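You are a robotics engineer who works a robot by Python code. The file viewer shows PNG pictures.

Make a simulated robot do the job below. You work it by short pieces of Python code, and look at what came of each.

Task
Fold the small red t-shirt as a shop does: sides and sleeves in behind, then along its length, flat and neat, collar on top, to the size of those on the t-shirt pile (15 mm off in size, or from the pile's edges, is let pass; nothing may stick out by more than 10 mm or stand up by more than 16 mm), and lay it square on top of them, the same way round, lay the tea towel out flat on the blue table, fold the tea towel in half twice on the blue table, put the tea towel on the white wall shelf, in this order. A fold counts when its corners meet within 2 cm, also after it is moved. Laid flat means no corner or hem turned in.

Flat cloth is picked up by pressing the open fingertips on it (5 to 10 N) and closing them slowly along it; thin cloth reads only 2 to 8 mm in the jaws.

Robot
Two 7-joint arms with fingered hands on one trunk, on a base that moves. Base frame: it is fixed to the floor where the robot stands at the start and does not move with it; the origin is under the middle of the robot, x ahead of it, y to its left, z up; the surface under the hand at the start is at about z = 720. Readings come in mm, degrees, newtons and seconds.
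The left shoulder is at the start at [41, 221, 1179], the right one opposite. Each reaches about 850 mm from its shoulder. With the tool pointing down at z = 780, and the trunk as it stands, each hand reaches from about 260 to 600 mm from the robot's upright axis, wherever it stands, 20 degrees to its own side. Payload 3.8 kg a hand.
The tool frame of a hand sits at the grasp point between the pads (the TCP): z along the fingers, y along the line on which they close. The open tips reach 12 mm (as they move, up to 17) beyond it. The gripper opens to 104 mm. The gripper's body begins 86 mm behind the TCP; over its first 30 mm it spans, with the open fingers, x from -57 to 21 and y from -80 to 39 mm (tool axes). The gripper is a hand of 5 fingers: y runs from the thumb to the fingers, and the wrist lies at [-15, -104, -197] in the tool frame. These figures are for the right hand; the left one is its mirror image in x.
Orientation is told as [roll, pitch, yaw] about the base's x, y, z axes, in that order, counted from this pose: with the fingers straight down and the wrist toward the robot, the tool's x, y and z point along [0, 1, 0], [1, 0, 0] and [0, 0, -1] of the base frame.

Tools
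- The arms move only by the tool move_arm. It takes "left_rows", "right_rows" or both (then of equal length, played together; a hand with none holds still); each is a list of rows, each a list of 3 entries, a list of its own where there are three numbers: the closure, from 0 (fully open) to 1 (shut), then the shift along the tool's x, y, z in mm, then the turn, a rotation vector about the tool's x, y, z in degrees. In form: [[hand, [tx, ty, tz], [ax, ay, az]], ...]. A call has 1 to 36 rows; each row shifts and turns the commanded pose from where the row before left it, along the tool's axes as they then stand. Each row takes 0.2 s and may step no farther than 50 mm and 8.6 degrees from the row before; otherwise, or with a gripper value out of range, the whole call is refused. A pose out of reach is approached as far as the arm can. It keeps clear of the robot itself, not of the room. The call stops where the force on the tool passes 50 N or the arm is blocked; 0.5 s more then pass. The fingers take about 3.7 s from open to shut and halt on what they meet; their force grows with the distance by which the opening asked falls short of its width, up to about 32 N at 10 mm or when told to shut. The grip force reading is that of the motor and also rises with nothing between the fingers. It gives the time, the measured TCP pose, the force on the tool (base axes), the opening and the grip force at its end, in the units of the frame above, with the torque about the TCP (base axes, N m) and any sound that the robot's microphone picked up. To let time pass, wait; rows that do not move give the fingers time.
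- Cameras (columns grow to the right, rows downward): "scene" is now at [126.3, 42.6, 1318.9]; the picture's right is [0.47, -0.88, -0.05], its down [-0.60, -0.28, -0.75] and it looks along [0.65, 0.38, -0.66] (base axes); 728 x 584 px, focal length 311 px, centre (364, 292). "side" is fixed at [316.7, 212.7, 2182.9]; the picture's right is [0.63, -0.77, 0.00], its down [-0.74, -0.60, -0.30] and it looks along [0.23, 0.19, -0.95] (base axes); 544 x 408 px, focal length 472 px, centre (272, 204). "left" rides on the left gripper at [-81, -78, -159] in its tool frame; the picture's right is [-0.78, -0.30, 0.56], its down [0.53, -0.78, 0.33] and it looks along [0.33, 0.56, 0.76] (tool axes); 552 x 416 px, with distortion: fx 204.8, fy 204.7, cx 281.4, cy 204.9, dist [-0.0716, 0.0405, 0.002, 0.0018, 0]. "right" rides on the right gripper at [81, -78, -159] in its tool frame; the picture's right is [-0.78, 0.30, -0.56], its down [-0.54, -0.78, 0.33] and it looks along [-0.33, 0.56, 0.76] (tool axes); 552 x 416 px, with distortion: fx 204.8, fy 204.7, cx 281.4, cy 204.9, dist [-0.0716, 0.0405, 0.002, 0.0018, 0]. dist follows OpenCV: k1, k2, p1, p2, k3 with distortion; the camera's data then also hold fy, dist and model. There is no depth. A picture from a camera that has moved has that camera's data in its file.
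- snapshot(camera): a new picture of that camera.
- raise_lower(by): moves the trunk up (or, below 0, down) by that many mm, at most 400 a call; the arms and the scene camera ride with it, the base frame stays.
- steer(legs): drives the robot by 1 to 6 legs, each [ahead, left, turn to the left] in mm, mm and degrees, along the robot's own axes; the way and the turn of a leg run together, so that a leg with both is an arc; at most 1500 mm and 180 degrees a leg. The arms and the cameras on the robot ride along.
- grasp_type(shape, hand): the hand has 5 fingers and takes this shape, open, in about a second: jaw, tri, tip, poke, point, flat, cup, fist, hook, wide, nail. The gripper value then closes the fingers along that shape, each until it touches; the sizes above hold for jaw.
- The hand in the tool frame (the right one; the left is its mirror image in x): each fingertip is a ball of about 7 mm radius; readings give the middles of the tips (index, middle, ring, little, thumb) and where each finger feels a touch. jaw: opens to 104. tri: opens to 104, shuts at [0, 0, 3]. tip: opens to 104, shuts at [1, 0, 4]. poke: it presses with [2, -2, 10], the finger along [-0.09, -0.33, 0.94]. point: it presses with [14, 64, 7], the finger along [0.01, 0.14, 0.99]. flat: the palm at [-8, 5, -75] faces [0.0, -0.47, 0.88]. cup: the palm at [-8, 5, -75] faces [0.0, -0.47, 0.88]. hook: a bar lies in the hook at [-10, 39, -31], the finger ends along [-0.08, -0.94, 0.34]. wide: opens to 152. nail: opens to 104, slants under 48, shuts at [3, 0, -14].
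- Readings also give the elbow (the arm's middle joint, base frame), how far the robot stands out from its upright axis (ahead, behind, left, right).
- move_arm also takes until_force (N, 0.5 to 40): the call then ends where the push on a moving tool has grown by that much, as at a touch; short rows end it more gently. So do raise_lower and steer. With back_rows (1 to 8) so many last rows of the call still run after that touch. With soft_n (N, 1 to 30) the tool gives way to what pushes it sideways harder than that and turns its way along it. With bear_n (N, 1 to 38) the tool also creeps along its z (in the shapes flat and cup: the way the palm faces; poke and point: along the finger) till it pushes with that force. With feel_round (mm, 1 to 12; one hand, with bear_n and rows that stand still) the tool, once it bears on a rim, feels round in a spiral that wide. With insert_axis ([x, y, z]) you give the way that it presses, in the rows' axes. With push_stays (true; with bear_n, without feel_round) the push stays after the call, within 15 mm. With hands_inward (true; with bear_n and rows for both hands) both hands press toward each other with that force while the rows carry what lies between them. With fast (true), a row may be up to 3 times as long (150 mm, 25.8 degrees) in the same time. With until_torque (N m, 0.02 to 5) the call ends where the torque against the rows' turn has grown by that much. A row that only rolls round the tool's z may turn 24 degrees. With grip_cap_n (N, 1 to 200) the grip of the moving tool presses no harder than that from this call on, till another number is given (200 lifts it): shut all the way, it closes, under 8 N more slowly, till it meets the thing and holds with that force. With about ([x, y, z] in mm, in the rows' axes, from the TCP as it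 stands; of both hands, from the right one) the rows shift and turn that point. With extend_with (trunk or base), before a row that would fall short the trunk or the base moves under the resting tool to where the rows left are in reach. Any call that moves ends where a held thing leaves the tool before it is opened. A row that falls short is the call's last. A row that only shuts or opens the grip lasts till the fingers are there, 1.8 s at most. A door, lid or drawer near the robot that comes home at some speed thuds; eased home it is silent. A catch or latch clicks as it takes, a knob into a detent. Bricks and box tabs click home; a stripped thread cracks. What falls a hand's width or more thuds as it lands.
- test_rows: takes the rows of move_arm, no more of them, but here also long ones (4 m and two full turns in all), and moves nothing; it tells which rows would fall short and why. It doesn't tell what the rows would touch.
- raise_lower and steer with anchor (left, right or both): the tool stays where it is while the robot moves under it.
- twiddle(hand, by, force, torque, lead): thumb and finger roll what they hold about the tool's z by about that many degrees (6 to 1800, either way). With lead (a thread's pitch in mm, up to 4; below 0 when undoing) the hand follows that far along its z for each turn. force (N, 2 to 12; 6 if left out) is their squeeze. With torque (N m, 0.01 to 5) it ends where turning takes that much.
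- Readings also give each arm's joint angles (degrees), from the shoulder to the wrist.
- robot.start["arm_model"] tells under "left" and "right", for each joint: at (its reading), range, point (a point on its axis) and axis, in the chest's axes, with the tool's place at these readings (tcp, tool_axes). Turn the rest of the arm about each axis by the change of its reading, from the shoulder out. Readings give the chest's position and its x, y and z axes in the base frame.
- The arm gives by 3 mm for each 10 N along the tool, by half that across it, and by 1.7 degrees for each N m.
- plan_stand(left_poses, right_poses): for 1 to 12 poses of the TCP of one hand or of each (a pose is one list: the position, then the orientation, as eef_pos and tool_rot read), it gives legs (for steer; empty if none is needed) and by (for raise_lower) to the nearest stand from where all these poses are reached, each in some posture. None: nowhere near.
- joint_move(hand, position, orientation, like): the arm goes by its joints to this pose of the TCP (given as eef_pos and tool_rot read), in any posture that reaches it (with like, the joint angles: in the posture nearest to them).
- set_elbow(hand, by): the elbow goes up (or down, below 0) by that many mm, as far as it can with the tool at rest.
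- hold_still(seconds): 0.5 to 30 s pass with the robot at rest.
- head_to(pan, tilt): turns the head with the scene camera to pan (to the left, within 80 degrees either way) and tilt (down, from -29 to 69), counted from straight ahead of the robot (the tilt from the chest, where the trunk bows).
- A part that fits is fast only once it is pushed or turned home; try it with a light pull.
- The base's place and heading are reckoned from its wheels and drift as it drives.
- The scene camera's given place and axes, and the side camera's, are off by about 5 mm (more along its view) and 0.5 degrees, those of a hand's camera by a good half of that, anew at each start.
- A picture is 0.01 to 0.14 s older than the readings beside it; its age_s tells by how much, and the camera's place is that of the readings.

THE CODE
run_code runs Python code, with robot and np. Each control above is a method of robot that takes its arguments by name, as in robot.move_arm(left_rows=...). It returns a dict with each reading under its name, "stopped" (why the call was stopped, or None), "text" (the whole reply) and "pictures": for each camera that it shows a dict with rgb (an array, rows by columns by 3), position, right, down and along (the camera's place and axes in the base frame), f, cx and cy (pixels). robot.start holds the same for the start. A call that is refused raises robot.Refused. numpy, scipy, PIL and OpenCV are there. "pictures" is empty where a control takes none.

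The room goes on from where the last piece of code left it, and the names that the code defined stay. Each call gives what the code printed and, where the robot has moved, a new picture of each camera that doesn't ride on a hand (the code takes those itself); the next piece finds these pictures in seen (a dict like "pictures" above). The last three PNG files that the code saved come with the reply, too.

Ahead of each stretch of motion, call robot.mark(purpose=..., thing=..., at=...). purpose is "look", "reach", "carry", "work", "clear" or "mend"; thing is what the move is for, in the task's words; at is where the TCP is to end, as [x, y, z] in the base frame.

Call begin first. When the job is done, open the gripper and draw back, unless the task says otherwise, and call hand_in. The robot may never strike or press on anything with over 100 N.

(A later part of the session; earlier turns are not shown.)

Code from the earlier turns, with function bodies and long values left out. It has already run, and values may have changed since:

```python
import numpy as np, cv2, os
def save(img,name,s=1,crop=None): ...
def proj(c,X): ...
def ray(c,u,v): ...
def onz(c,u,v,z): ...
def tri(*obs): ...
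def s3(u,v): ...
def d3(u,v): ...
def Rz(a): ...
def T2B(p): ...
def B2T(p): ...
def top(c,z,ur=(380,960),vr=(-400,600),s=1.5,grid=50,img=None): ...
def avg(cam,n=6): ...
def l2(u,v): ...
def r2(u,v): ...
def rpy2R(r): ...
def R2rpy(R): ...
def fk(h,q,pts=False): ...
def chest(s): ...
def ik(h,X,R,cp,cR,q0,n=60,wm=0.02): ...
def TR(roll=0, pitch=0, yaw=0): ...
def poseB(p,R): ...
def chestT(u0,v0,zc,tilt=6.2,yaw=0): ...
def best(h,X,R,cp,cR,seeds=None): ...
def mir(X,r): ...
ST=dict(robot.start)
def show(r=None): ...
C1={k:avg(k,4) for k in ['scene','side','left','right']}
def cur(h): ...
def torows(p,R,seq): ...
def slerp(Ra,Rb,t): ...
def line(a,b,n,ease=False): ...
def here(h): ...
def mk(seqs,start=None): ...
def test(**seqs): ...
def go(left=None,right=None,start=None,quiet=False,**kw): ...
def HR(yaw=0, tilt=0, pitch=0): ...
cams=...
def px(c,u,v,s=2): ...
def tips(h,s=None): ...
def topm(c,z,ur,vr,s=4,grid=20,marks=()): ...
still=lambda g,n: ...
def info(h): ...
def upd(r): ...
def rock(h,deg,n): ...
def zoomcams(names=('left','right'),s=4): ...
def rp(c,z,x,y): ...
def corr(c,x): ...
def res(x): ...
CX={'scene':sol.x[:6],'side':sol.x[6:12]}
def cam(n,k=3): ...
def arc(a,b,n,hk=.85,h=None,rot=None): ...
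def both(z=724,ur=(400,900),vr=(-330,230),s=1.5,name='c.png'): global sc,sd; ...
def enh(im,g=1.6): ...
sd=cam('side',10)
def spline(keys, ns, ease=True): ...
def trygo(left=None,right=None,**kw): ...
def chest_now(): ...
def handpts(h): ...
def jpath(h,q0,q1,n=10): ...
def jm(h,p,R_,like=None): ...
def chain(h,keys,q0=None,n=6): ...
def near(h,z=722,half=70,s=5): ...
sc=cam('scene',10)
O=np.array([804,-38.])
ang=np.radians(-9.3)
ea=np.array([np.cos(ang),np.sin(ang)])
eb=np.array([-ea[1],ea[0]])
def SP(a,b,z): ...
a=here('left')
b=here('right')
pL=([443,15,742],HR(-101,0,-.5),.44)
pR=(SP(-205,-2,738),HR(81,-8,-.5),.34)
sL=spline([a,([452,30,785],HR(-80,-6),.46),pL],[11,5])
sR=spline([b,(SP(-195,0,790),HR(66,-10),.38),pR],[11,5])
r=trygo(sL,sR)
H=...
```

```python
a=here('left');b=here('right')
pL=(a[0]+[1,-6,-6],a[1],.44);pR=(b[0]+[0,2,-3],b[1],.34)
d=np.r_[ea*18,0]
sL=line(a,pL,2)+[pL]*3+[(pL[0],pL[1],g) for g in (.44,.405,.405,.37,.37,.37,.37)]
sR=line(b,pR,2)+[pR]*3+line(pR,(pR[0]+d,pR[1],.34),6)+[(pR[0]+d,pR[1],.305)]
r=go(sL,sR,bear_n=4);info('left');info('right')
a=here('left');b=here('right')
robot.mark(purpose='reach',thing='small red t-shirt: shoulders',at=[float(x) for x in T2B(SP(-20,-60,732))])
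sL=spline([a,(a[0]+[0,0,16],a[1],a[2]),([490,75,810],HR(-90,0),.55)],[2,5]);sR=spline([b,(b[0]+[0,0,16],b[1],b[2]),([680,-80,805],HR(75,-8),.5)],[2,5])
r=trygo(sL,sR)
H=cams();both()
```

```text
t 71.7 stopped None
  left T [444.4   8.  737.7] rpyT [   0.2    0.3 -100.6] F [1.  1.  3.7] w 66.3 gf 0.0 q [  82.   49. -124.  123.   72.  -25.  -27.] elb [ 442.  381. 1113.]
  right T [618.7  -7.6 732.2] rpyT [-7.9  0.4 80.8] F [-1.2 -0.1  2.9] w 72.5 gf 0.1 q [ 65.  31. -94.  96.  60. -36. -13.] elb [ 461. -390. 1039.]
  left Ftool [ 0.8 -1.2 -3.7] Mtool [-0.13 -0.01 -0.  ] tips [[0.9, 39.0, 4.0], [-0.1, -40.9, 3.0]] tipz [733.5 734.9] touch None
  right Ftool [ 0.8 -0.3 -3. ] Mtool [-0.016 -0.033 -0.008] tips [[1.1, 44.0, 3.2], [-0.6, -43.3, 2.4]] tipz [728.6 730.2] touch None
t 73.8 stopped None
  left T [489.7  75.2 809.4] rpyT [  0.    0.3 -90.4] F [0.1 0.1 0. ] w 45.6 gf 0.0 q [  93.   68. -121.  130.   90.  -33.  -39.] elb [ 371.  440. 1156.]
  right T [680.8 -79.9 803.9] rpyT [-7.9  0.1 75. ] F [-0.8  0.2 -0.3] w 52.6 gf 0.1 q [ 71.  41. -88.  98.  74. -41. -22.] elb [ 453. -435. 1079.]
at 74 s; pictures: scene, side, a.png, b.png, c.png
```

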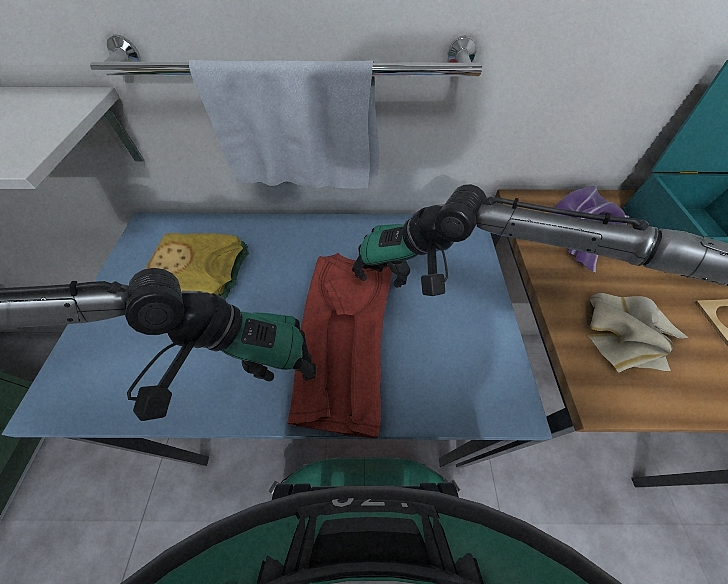

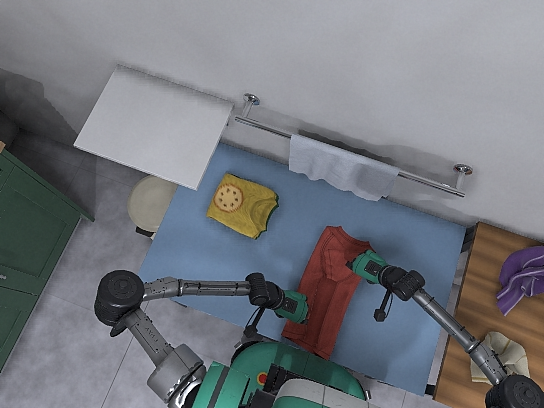

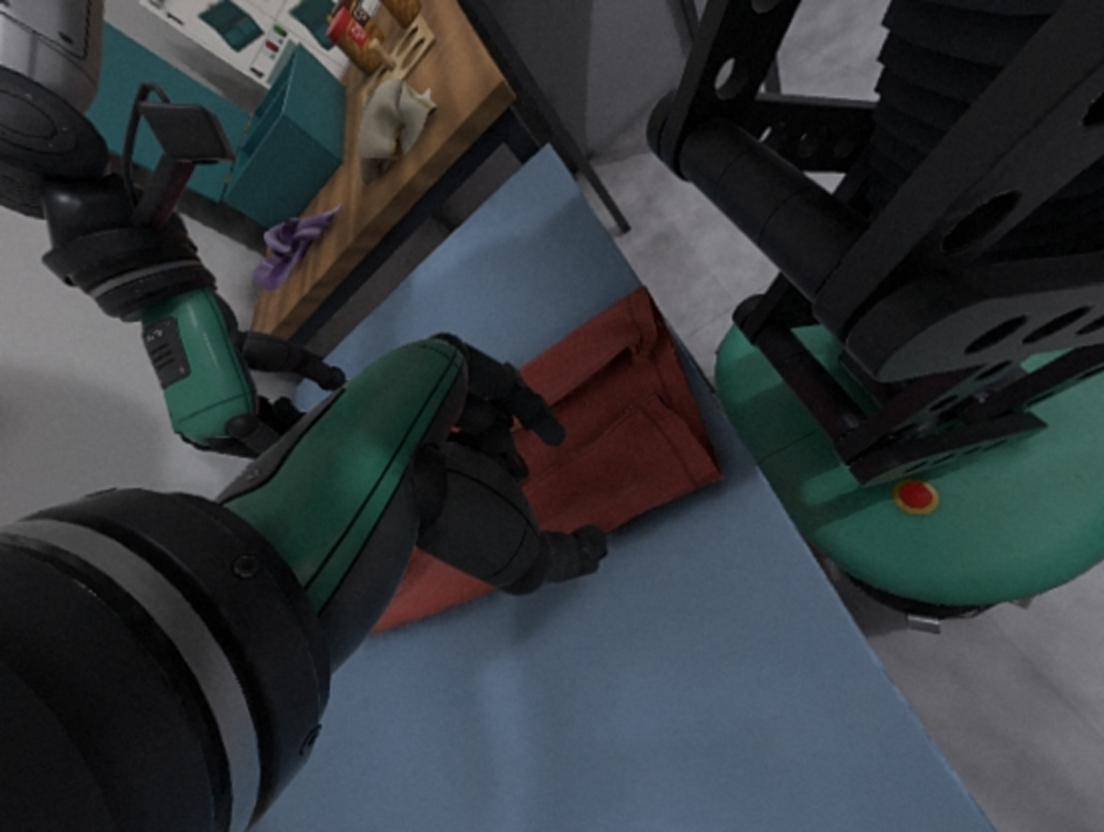

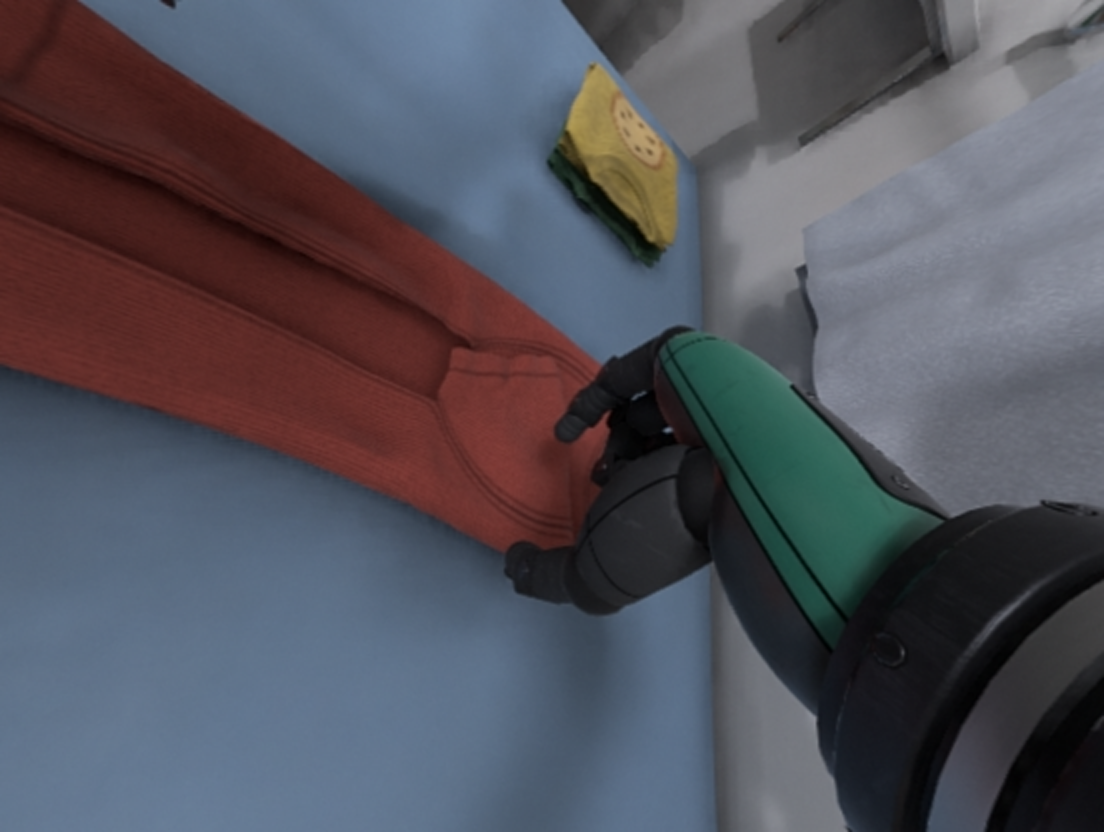

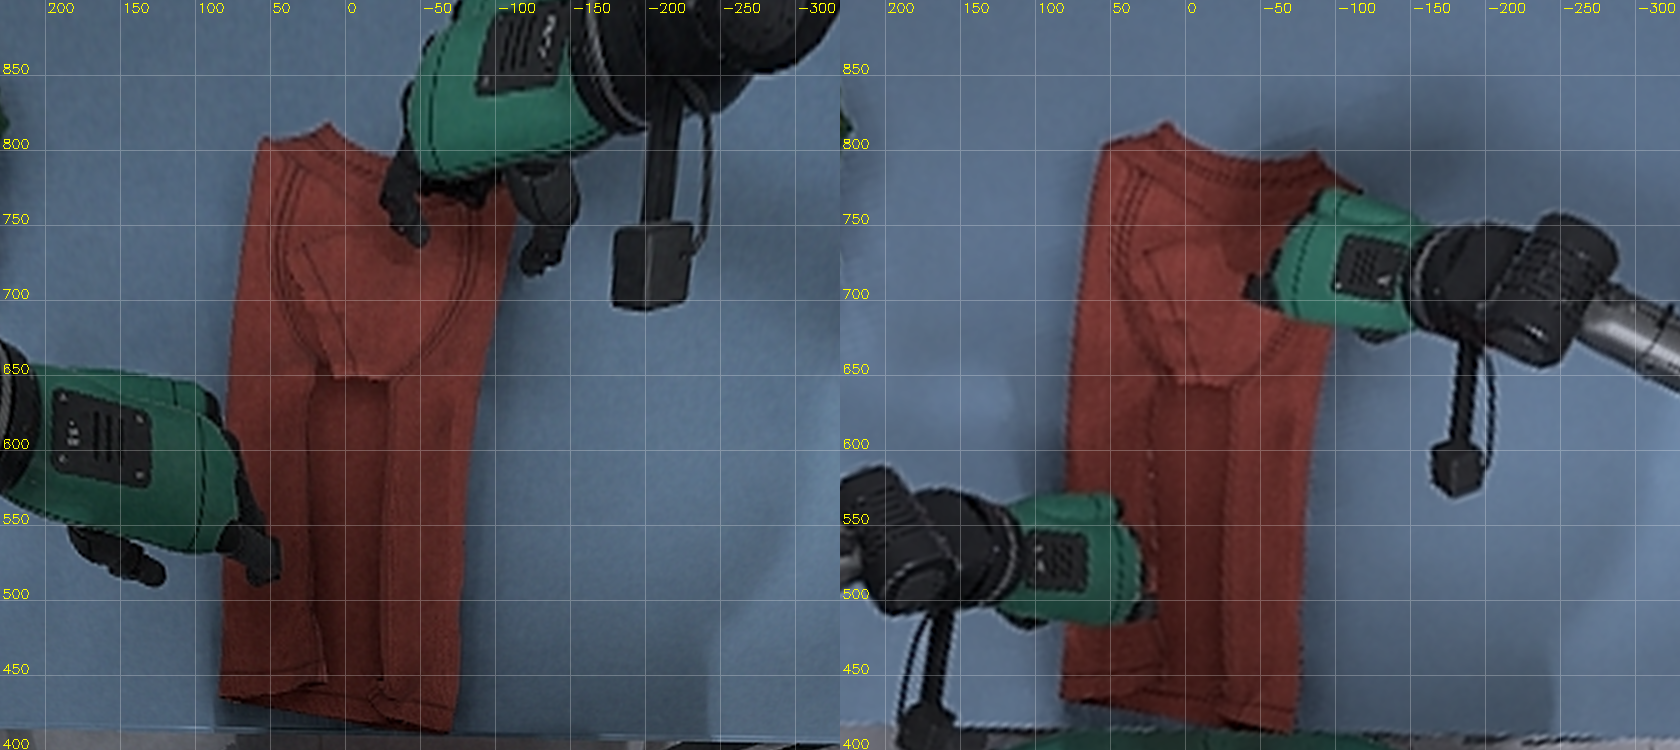

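```python
O=np.array([808,-38.])
cp,cR=chest_now()
for tl in (10,15,20,25):
    print('start tilt',tl)
    chain('left',[(SP(-32,66,733),HR(-95,-tl))]);chain('right',[(SP(-32,-60,731),HR(79,tl))])
    sL=line(here('left'),(SP(-32,66,738),HR(-95,-tl),.75),10);sR=line(here('right'),(SP(-32,-60,738),HR(79,tl),.75),10)
    print(robot.test_rows(**mk(dict(left=sL,right=sR)))['text'][:250])
cp0=cp.copy()
for back in (0,100,150):
    cp=cp0+[-back,10,0];print('back',back)
    chain('left',[([545,50,865],HR(-95,25)),([463,62,750],HR(-95,52))]);chain('right',[([530,-62,865],HR(83,-25)),([448,-50,750],HR(83,-52))])
cp=cp0
save(np.hstack([enh(top(c,750,(640,900),(200,480),2.0,20),1.3) for c in (sd,corr(C1['scene'],CX['scene']),C1['right'])]),'a.png')
```

```text
start tilt 10
   [787.  32. 733.] [ 73.   7. -90.  20. 125. -74. -91.] err 40 margin 18
   [767. -92. 731.] [ 67.   8. -72.  27. 106. -64. -73.] err 0 margin 25
left hand would fall short: row 10 (row 10: the arm is stretched; short by 30.0 mm and 1.0 degrees; the last pose is in reach with the trunk moved by -150.0 mm; with extend_with the robot looks for a place from which the rows are in reach)
left finge
start tilt 15
   [787.  32. 733.] [ 74.   7. -93.  20. 129. -77. -88.] err 58 margin 18
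   [767. -92. 731.] [ 68.   5. -72.  20. 108. -69. -74.] err 13 margin 18
left hand would fall short: row 9, 10 (row 9: the arm is stretched; short by 13.0 mm and 1.0 degrees; the last pose is in reach with the trunk moved by -150.0 mm; with extend_with the robot looks for a place from which the rows are in reach)
right ha
start tilt 20
   [787.  32. 733.] [ 74.   7. -95.  20. 132. -80. -86.] err 77 margin 18
   [767. -92. 731.] [ 68.   5. -75.  20. 113. -73. -72.] err 30 margin 18
left hand would fall short: row 9, 10 (row 9: the arm is stretched; short by 25.0 mm and 2.0 degrees; the last pose is in reach with the trunk moved by -200.0 mm; with extend_with the robot looks for a place from which the rows are in reach)
right ha
start tilt 25
   [787.  32. 733.] [ 74.   7. -96.  20. 134. -84. -83.] err 96 margin 18
   [767. -92. 731.] [ 69.   6. -76.  20. 116. -76. -70.] err 46 margin 18
left hand would fall short: row 8, 9, 10 (row 8: the arm is stretched; short by 5.0 mm and 0.0 degrees; the last pose is in reach with the trunk moved by -200.0 mm; with extend_with the robot looks for a place from which the rows are in reach)
right 
back 0
   [545  50 865] [  79.   70. -101.  138.   58.  -34.  -27.] err 0 margin 6
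   [463  62 750] [  5.  69. -71. 132. -57. -24.  22.] err 0 margin 12
   [530 -62 865] [ 63.  56. -89. 141.  31. -52.   3.] err 0 margin 3
   [448 -50 750] [ 10.  49. -84. 129. -50. -49.  11.] err 0 margin 15
back 100
   [545  50 865] [ 84.  60. -99. 118.  80. -33. -45.] err 0 margin 26
   [463  62 750] [ 12.  62. -61. 123. -18. -15.  -8.] err 0 margin 21
   [530 -62 865] [ 70.  50. -87. 123.  49. -45. -10.] err 0 margin 21
   [448 -50 750] [ 23.  46. -79. 122. -32. -42.   6.] err 0 margin 22
back 150
   [545  50 865] [ 84.  54. -97. 107.  90. -34. -55.] err 0 margin 37
   [463  62 750] [ 21.  58. -63. 116.   3. -13. -24.] err 0 margin 28
   [530 -62 865] [ 73.  46. -86. 112.  57. -42. -19.] err 0 margin 32
   [448 -50 750] [ 27.  43. -76. 117. -23. -38.   2.] err 0 margin 27
at 74 s; pictures: scene, side, a.png
```

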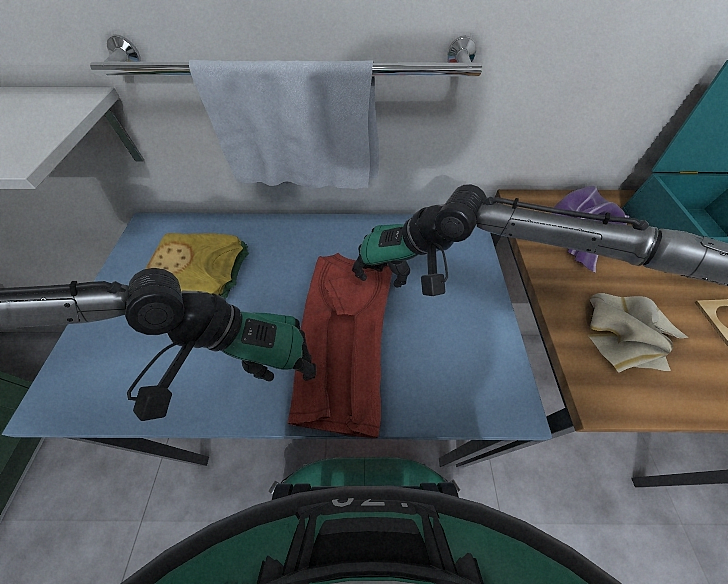

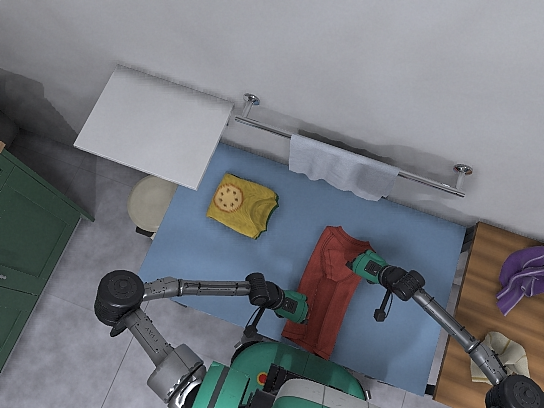

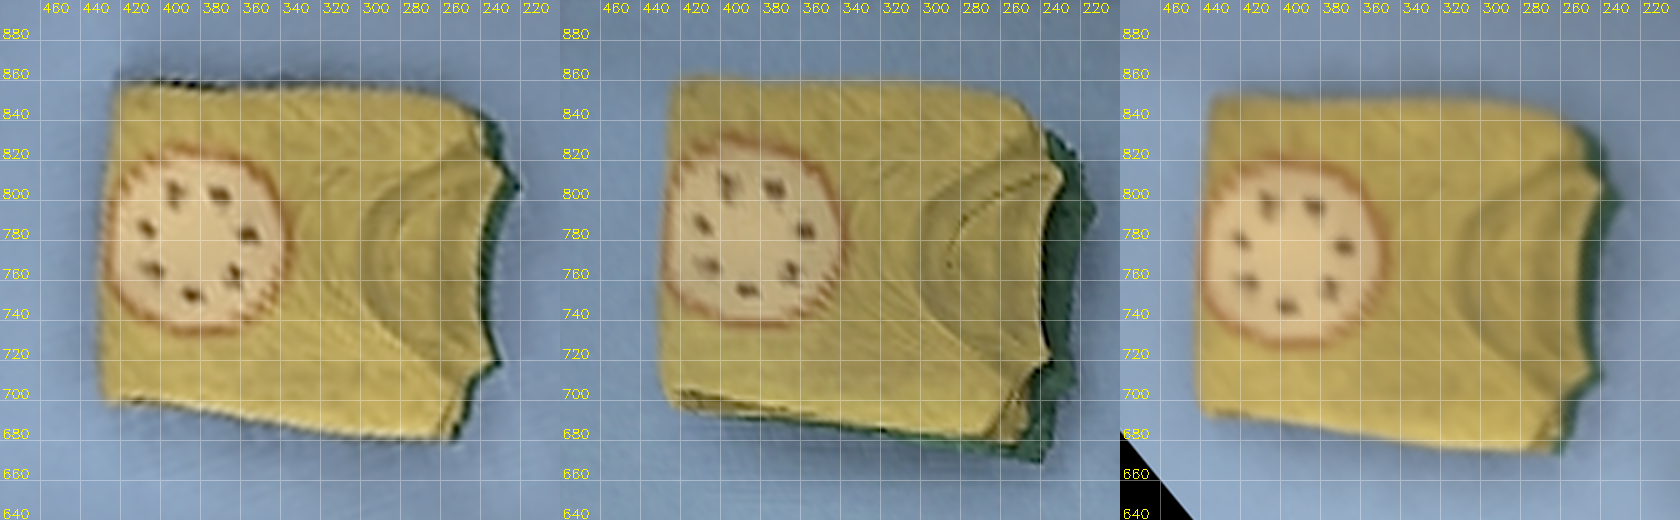

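```python
for yl,tl in [(-90,0),(-85,0),(-80,0),(-80,5),(-75,5),(-70,10)]:
    sL=line(here('left'),(SP(-33,66,733),HR(yl,-tl),.75),10);sR=line(here('right'),(SP(-33,-60,730),HR(75,8),.75),10)
    print(yl,tl,robot.test_rows(**mk(dict(left=sL,right=sR)))['text'][:120].split('\n')[0]);chain('left',[(SP(-33,66,733),HR(yl,-tl))])
cp=cp0+[-170,15,0]
chain('left',[([520,45,858],HR(-88,35)),([463,62,750],HR(-95,70))]);chain('right',[([505,-65,858],HR(80,-35)),([448,-50,750],HR(83,-70))])
cp=cp0
```

```text
-90 0 every row is in reach
   [786.  32. 733.] [ 70.  11. -81.  29. 114. -62. -88.] err 0 margin 27
-85 0 every row is in reach
   [786.  32. 733.] [ 69.  16. -82.  37. 113. -57. -81.] err 0 margin 35
-80 0 every row is in reach
   [786.  32. 733.] [ 69.  19. -84.  43. 112. -52. -73.] err 0 margin 41
-80 5 every row is in reach
   [786.  32. 733.] [ 70.  12. -81.  30. 114. -60. -78.] err 0 margin 28
-75 5 every row is in reach
   [786.  32. 733.] [ 69.  17. -82.  38. 113. -55. -70.] err 0 margin 36
-70 10 every row is in reach
   [786.  32. 733.] [ 69.  14. -81.  32. 115. -58. -67.] err 0 margin 30
   [520  45 858] [  81.   55. -100.  116.   50.  -28.  -20.] err 0 margin 28
   [463  62 750] [ -4.  42. -37. 108. -51.   2.  -1.] err 0 margin 36
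   [505 -65 858] [ 67.  48. -86. 119.  33. -43.  -6.] err 0 margin 25
   [448 -50 750] [ 20.  40. -73. 108. -60. -35.  17.] err 0 margin 36
at 74 s; pictures: scene, side
```

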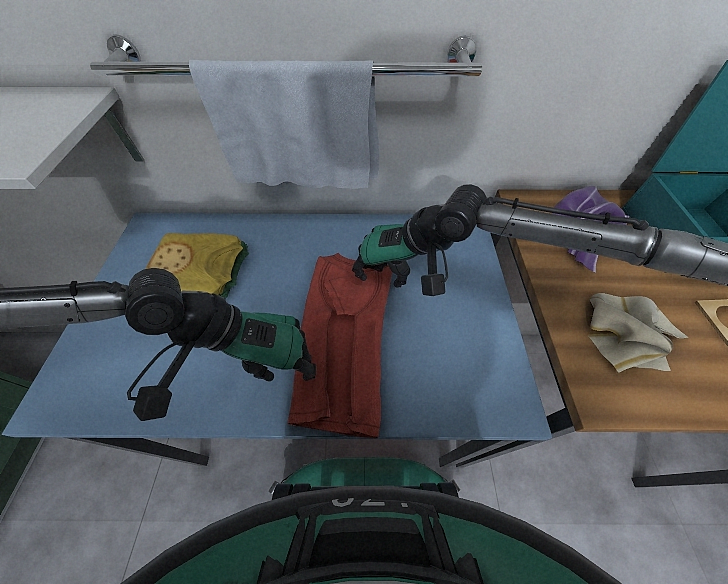

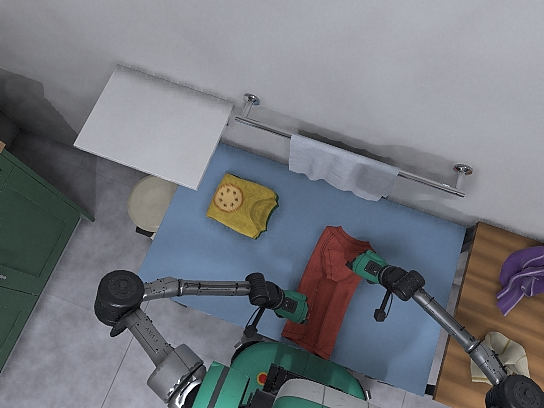

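```python
pL=(SP(-33,65,744),HR(-90,0,-1.5),.73);pR=(SP(-33,-59,741),HR(76,6,-1.5),.73)
sL=spline([here('left'),(SP(-60,72,790),HR(-90,0),.73),pL],[8,4]);sR=spline([here('right'),(SP(-42,-60,780),HR(76,4),.73),pR],[8,4])
robot.mark(purpose='reach',thing='small red t-shirt: shoulders',at=[float(x) for x in T2B(SP(-33,-59,731))])
r=trygo(sL,sR)
if r:
    H=cams();save(np.hstack([near('left',725),near('right',723)]),'c.png')
```

```text
Traceback (most recent call last):
  File "code44", line 5, in <module>
    r=trygo(sL,sR)
  File "code22", line 16, in trygo
    return go(left,right,**kw)
  File "code9", line 28, in go
    r=upd(robot.move_arm(**mk(seqs,start),**kw))
          ~~~~~~~~~~~~~~^^^^^^^^^^^^^^^^^^^^^^^
Refused: row 1 steps farther than a row can; nothing moved
at 74 s; pictures: scene, side
```

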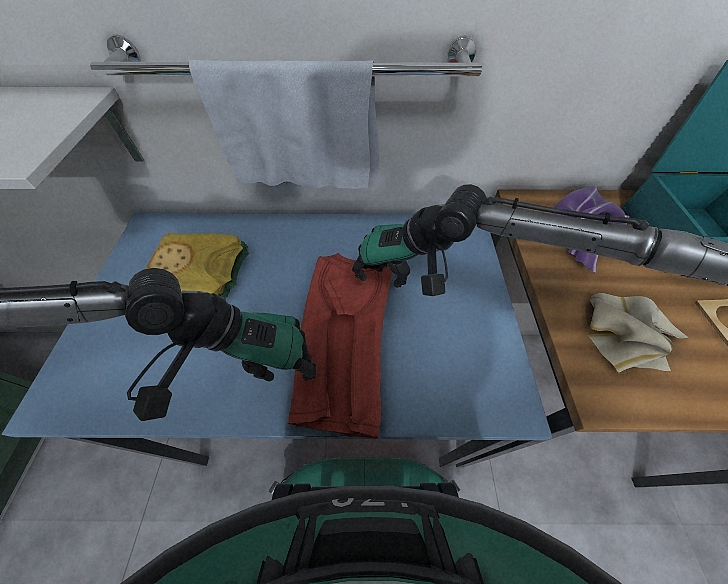

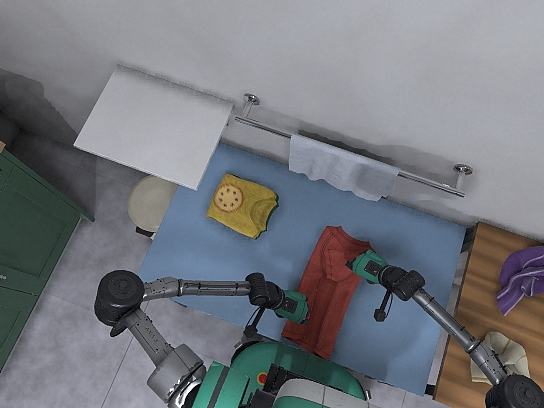

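```python
from scipy.interpolate import PchipInterpolator,CubicHermiteSpline
def spline(keys,ns):
    tk=np.r_[0,np.cumsum(ns)];Pk=np.array([k[0] for k in keys],float)
    dv=PchipInterpolator(tk,Pk,axis=0).derivative()(tk);dv[0]=(Pk[1]-Pk[0])/ns[0]*.4;dv[-1]=(Pk[-1]-Pk[-2])/ns[-1]*.3
    f=CubicHermiteSpline(tk,Pk,dv,axis=0);out=[]
    for i in range(1,tk[-1]+1):
        j=min(np.searchsorted(tk,i)-1,len(ns)-1);t=(i-tk[j])/ns[j]
        g=keys[j][2] if keys[j][2]==keys[j+1][2] else round(keys[j][2]*(1-t)+keys[j+1][2]*t,4)
        out.append((f(i),slerp(keys[j][1],keys[j+1][1],t),g))
    return out
sL=spline([here('left'),(SP(-60,72,790),HR(-90,0),.73),pL],[9,4]);sR=spline([here('right'),(SP(-42,-60,780),HR(76,4),.73),pR],[9,4])
r=trygo(sL,sR)
if r:
    H=cams();save(np.hstack([near('left',725),near('right',723)]),'c.png')
```

```text
t 77.4 stopped None
  left T [786.2  31.7 743.4] rpyT [ -0.1   1.5 -90.1] F [-0.1  0.4  0. ] w 25.4 gf 0.0 q [ 76.  13. -97.  33. 128. -59. -87.] elb [ 511.  215. 1074.]
  right T [766.2 -90.4 741.1] rpyT [ 5.8  1.4 76. ] F [-0.4  0.4  0.3] w 27.3 gf 0.0 q [ 68.  17. -80.  46. 105. -55. -61.] elb [ 492. -323. 1048.]
at 77 s; pictures: scene, side, a.png, b.png, c.png
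```

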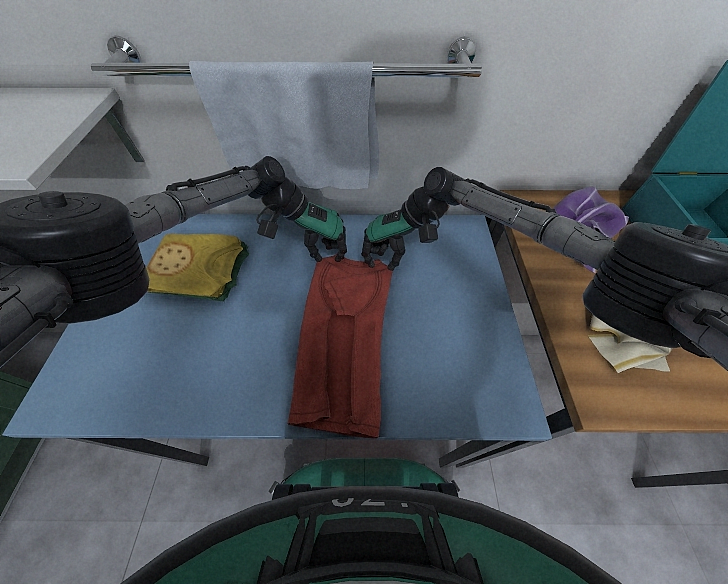

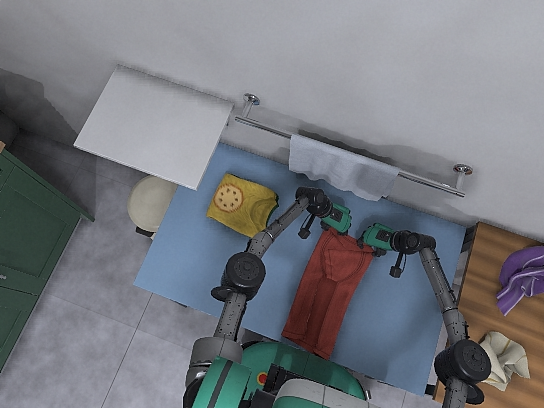

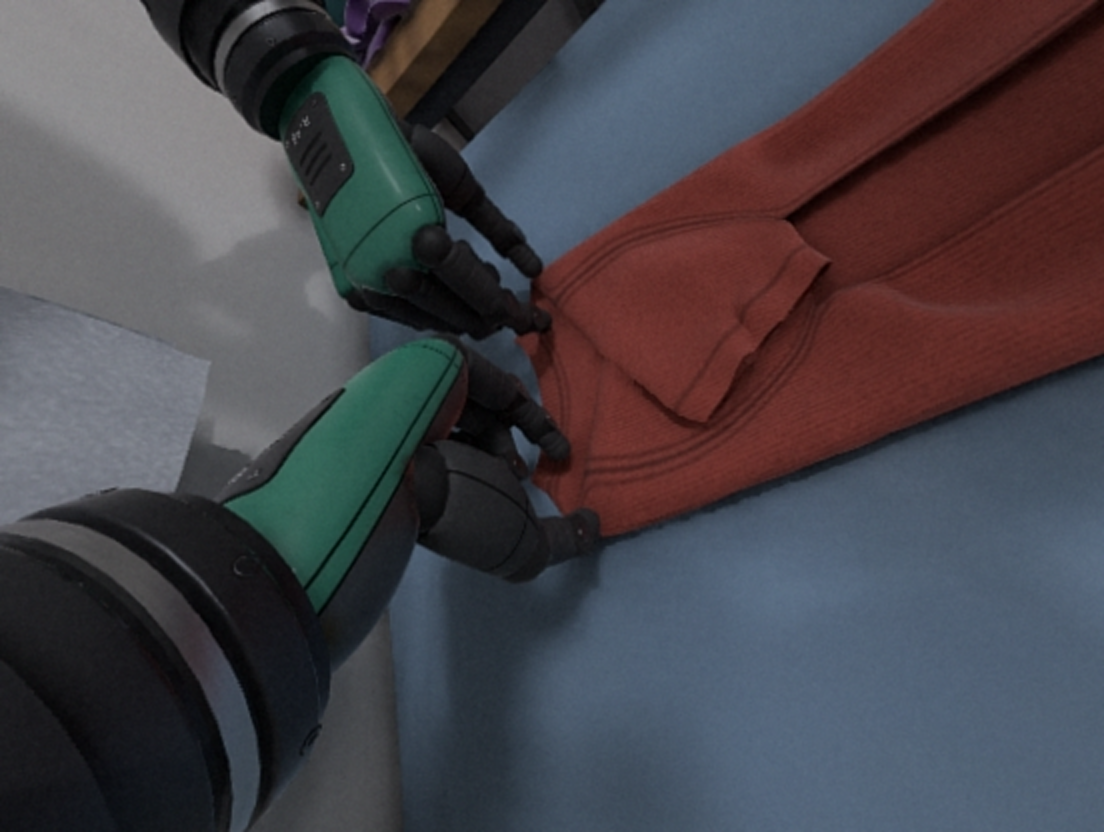

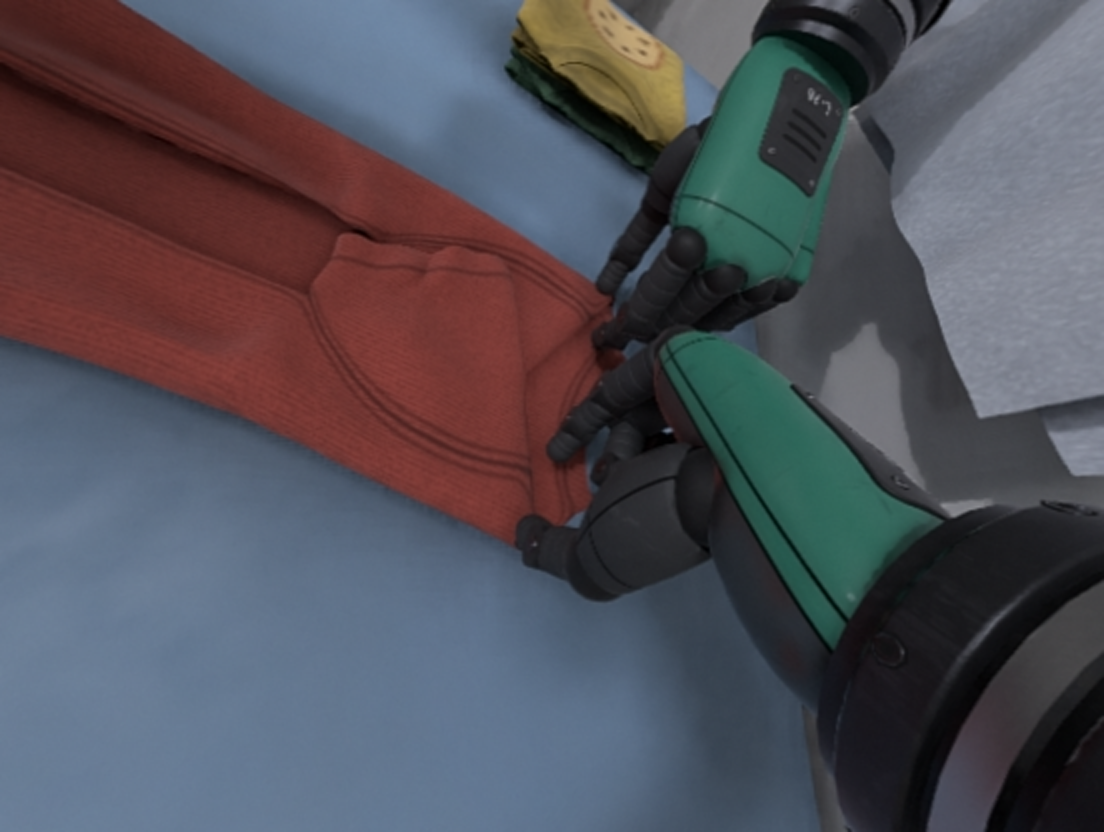

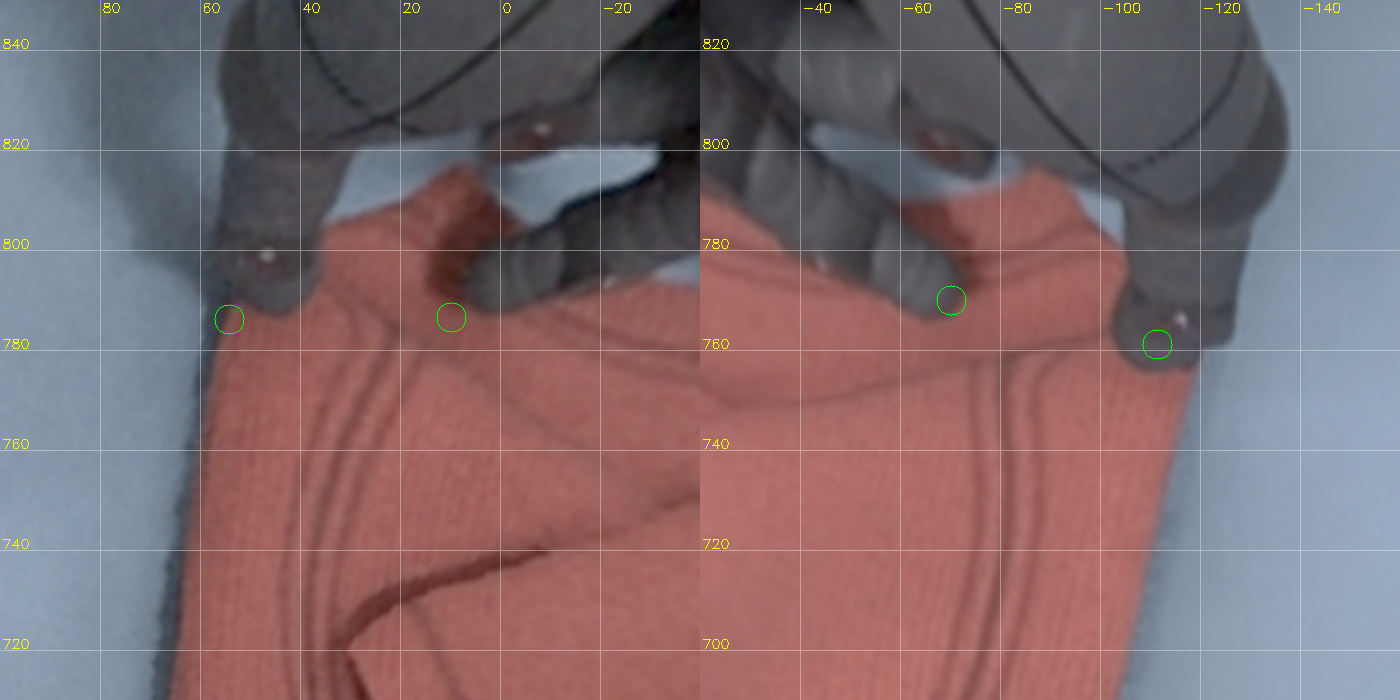

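```python
a=here('left');b=here('right')
pL=(a[0]+[-3,-3,-7],a[1],.73);pR=(b[0]+[-6,0,-8],b[1],.73)
gs=[.77,.81,.85,.89,.93,.965,1]
def closing(p,dy,gs=gs,ns=3):
    o=[(p[0]+p[1][:,1]*dy*(i+1)/len(gs),p[1],g) for i,g in enumerate(gs)];return o+[o[-1]]*ns
def lin(a,b,n): return [(p,R_,b[2]) for p,R_,g in line(a,b,n)]
r=go(lin(a,pL,2)+[pL]*4+closing(pL,4),lin(b,pR,2)+[pR]*4+closing(pR,5),bear_n=6);info('left');info('right')
H=zoomcams();both()
```

```text
t 82.2 stopped None
  left T [782.7  24.6 733.3] rpyT [  0.    1.4 -90.1] F [-0.2  1.2  5.8] w 7.8 gf 32.3 q [ 74.  11. -96.  30. 127. -59. -88.] elb [ 510.  205. 1067.]
  right T [760.9 -86.5 730.1] rpyT [ 5.7  1.3 76. ] F [-0.3 -0.3  5.8] w 5.9 gf 31.9 q [ 66.  16. -79.  45. 104. -54. -62.] elb [ 489. -319. 1042.]
  left Ftool [-0.2 -1.4 -5.8] Mtool [-0.057 -0.019  0.02 ] tips [[-2.2, 6.4, 2.3], [-0.3, -7.4, 1.4]] tipz [730.8 732.1] touch None
  right Ftool [ 0.8 -0.5 -5.7] Mtool [ 0.113 -0.04   0.012] tips [[0.5, 8.0, 3.1], [1.6, -6.9, 1.6]] tipz [726.9 728.8] touch None
at 83 s; pictures: scene, side, a.png, b.png, c.png
```

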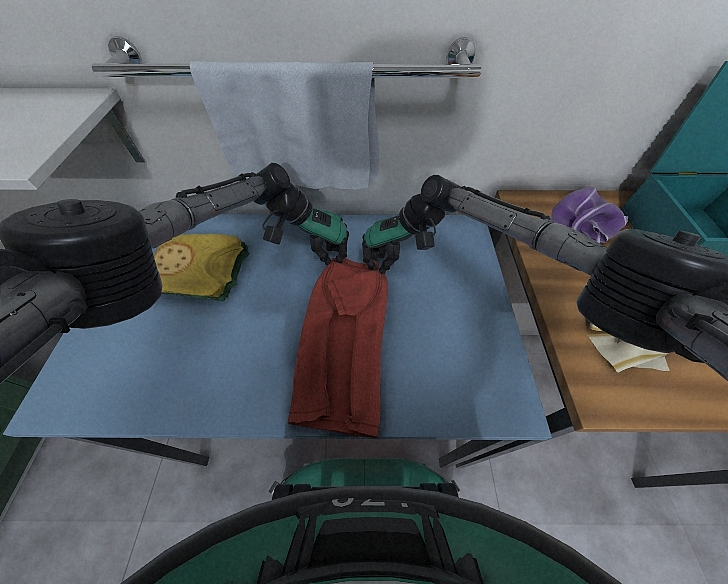

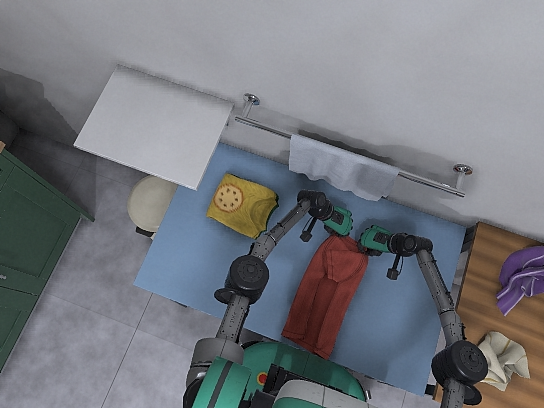

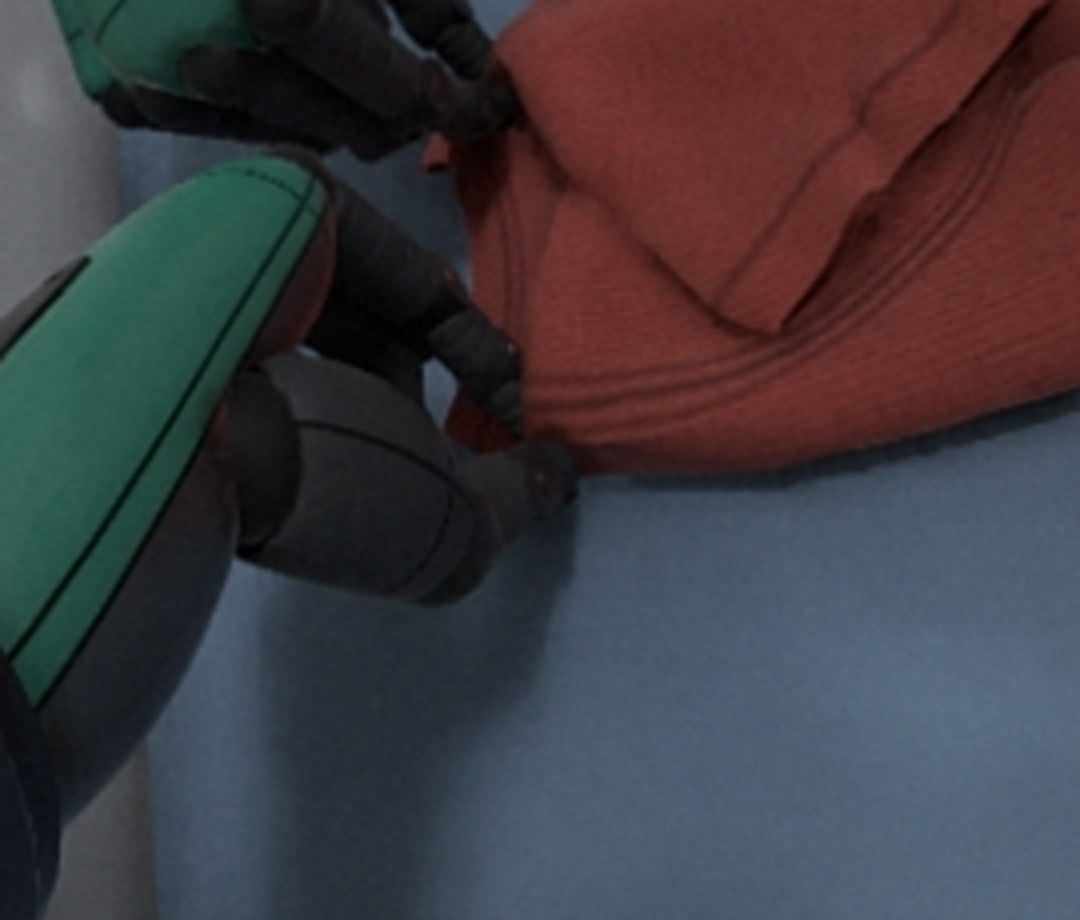

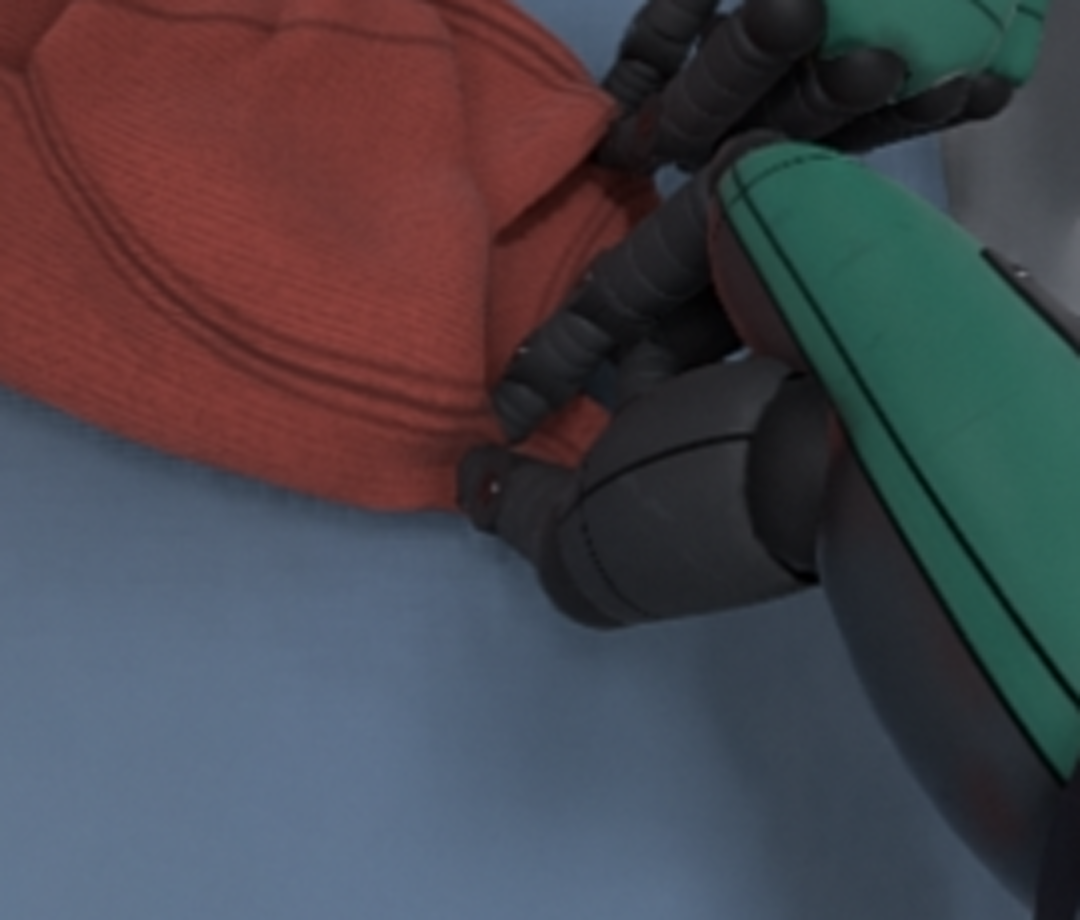

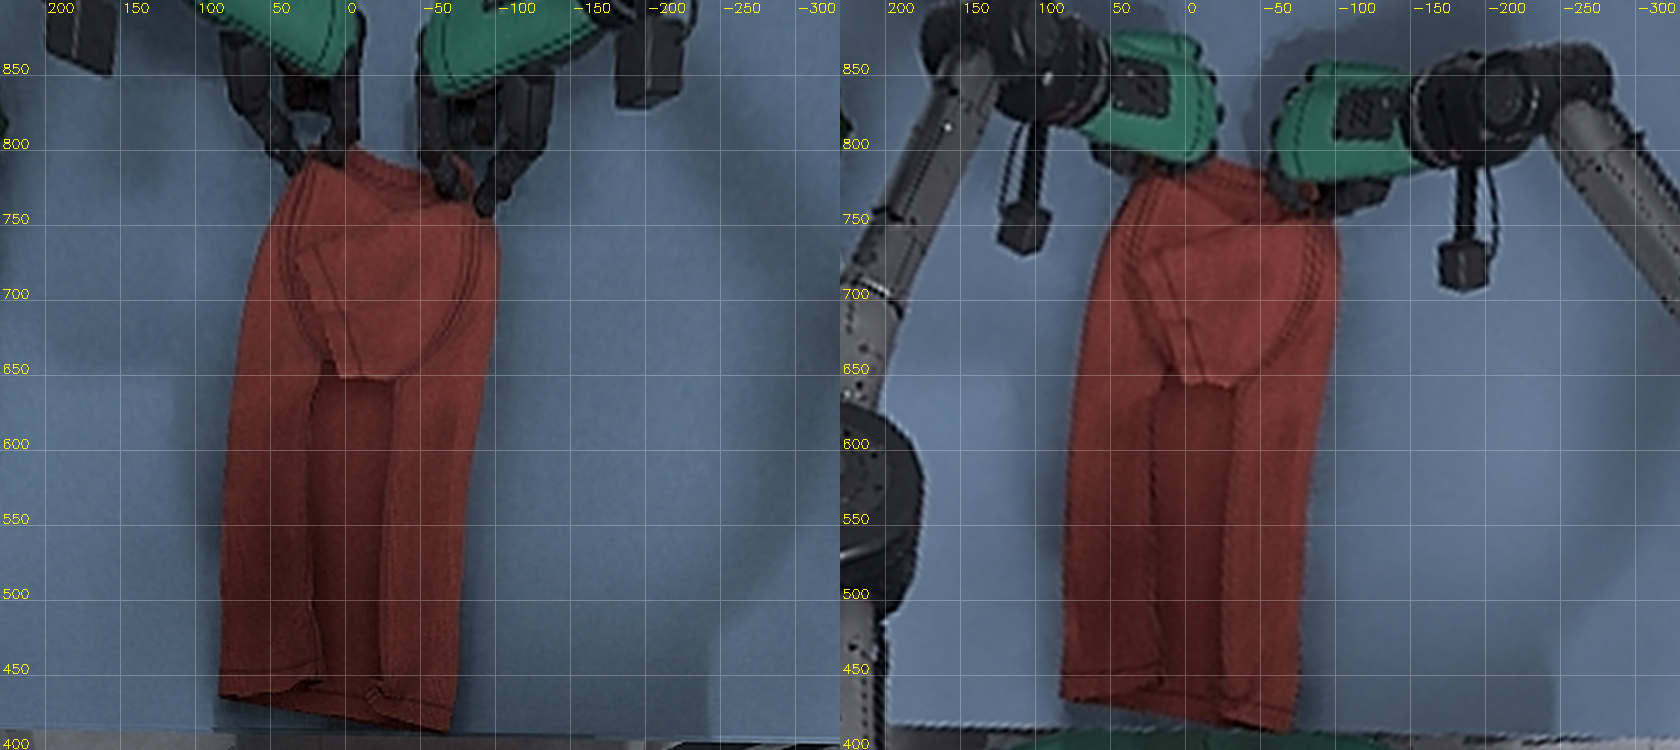

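```python
def qarc(a,b,n,up=True):
    # quarter-ellipse-like path: steep at the low end
    p0=np.array(a[0],float);p1=np.array(b[0],float);out=[];thm=np.radians(58)
    for i in range(1,n+1):
        t=i/n;te=t*t*(3-2*t)*.6+.4*t;s=te if up else 1-te;th=thm*s
        fh=(1-np.cos(th))/(1-np.cos(thm));fz=np.sin(th)/np.sin(thm)
        if not up: fh,fz=1-fh,1-fz
        p=np.r_[p0[:2]+(p1-p0)[:2]*fh,p0[2]+(p1[2]-p0[2])*fz];out.append((p,slerp(a[1],b[1],te),a[2]))
    return out
mL=([709,34,858],HR(-94,40),1);mR=([690,-78,856],HR(82,-38),1)
robot.mark(purpose='work',thing='small red t-shirt: fold along its length',at=[float(x) for x in T2B([450,-50,750])])
r=trygo(qarc(here('left'),mL,12),qarc(here('right'),mR,12))
if r:
    s1=cam('scene',2);save(s1['rgb'],'a.png',4,(230,170,490,450))
    r=upd(robot.steer(legs=[[-165,20,0]]));show();print(ST['robot x, y, heading'])
    s1=cam('scene',3);save(s1['rgb'],'b.png',4,(230,130,490,400));both()
```

```text
t 85.8 stopped None
  left T [709.   33.9 854.9] rpyT [ 40.    0.2 -93.8] F [ 0.4 -1.1  0.1] w 7.4 gf 32.2 q [  88.   54. -109.  112.   53.  -18.  -28.] elb [ 432.  398. 1144.]
  right T [690.8 -77.  853. ] rpyT [-37.7   0.2  82. ] F [-0.1  0.4 -0.2] w 5.9 gf 32.0 q [ 66.  47. -86. 116.  32. -40.  -9.] elb [ 428. -458. 1072.]
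t 88.0 stopped None
  left T [546.   54.2 854.7] rpyT [ 40.    0.2 -93.9] F [ 0.4 -1.2  0.4] w 7.4 gf 31.6 q [  88.   54. -109.  112.   53.  -18.  -28.] elb [ 270.  419. 1144.]
  right T [527.5 -56.6 852.8] rpyT [-37.7   0.3  82. ] F [ 0.4  0.4 -0.1] w 5.9 gf 31.7 q [ 66.  47. -86. 116.  32. -40.  -9.] elb [ 264. -437. 1072.]
[36.5, -8.1, 19.0]
at 88 s; pictures: scene, side, a.png, b.png, c.png
```

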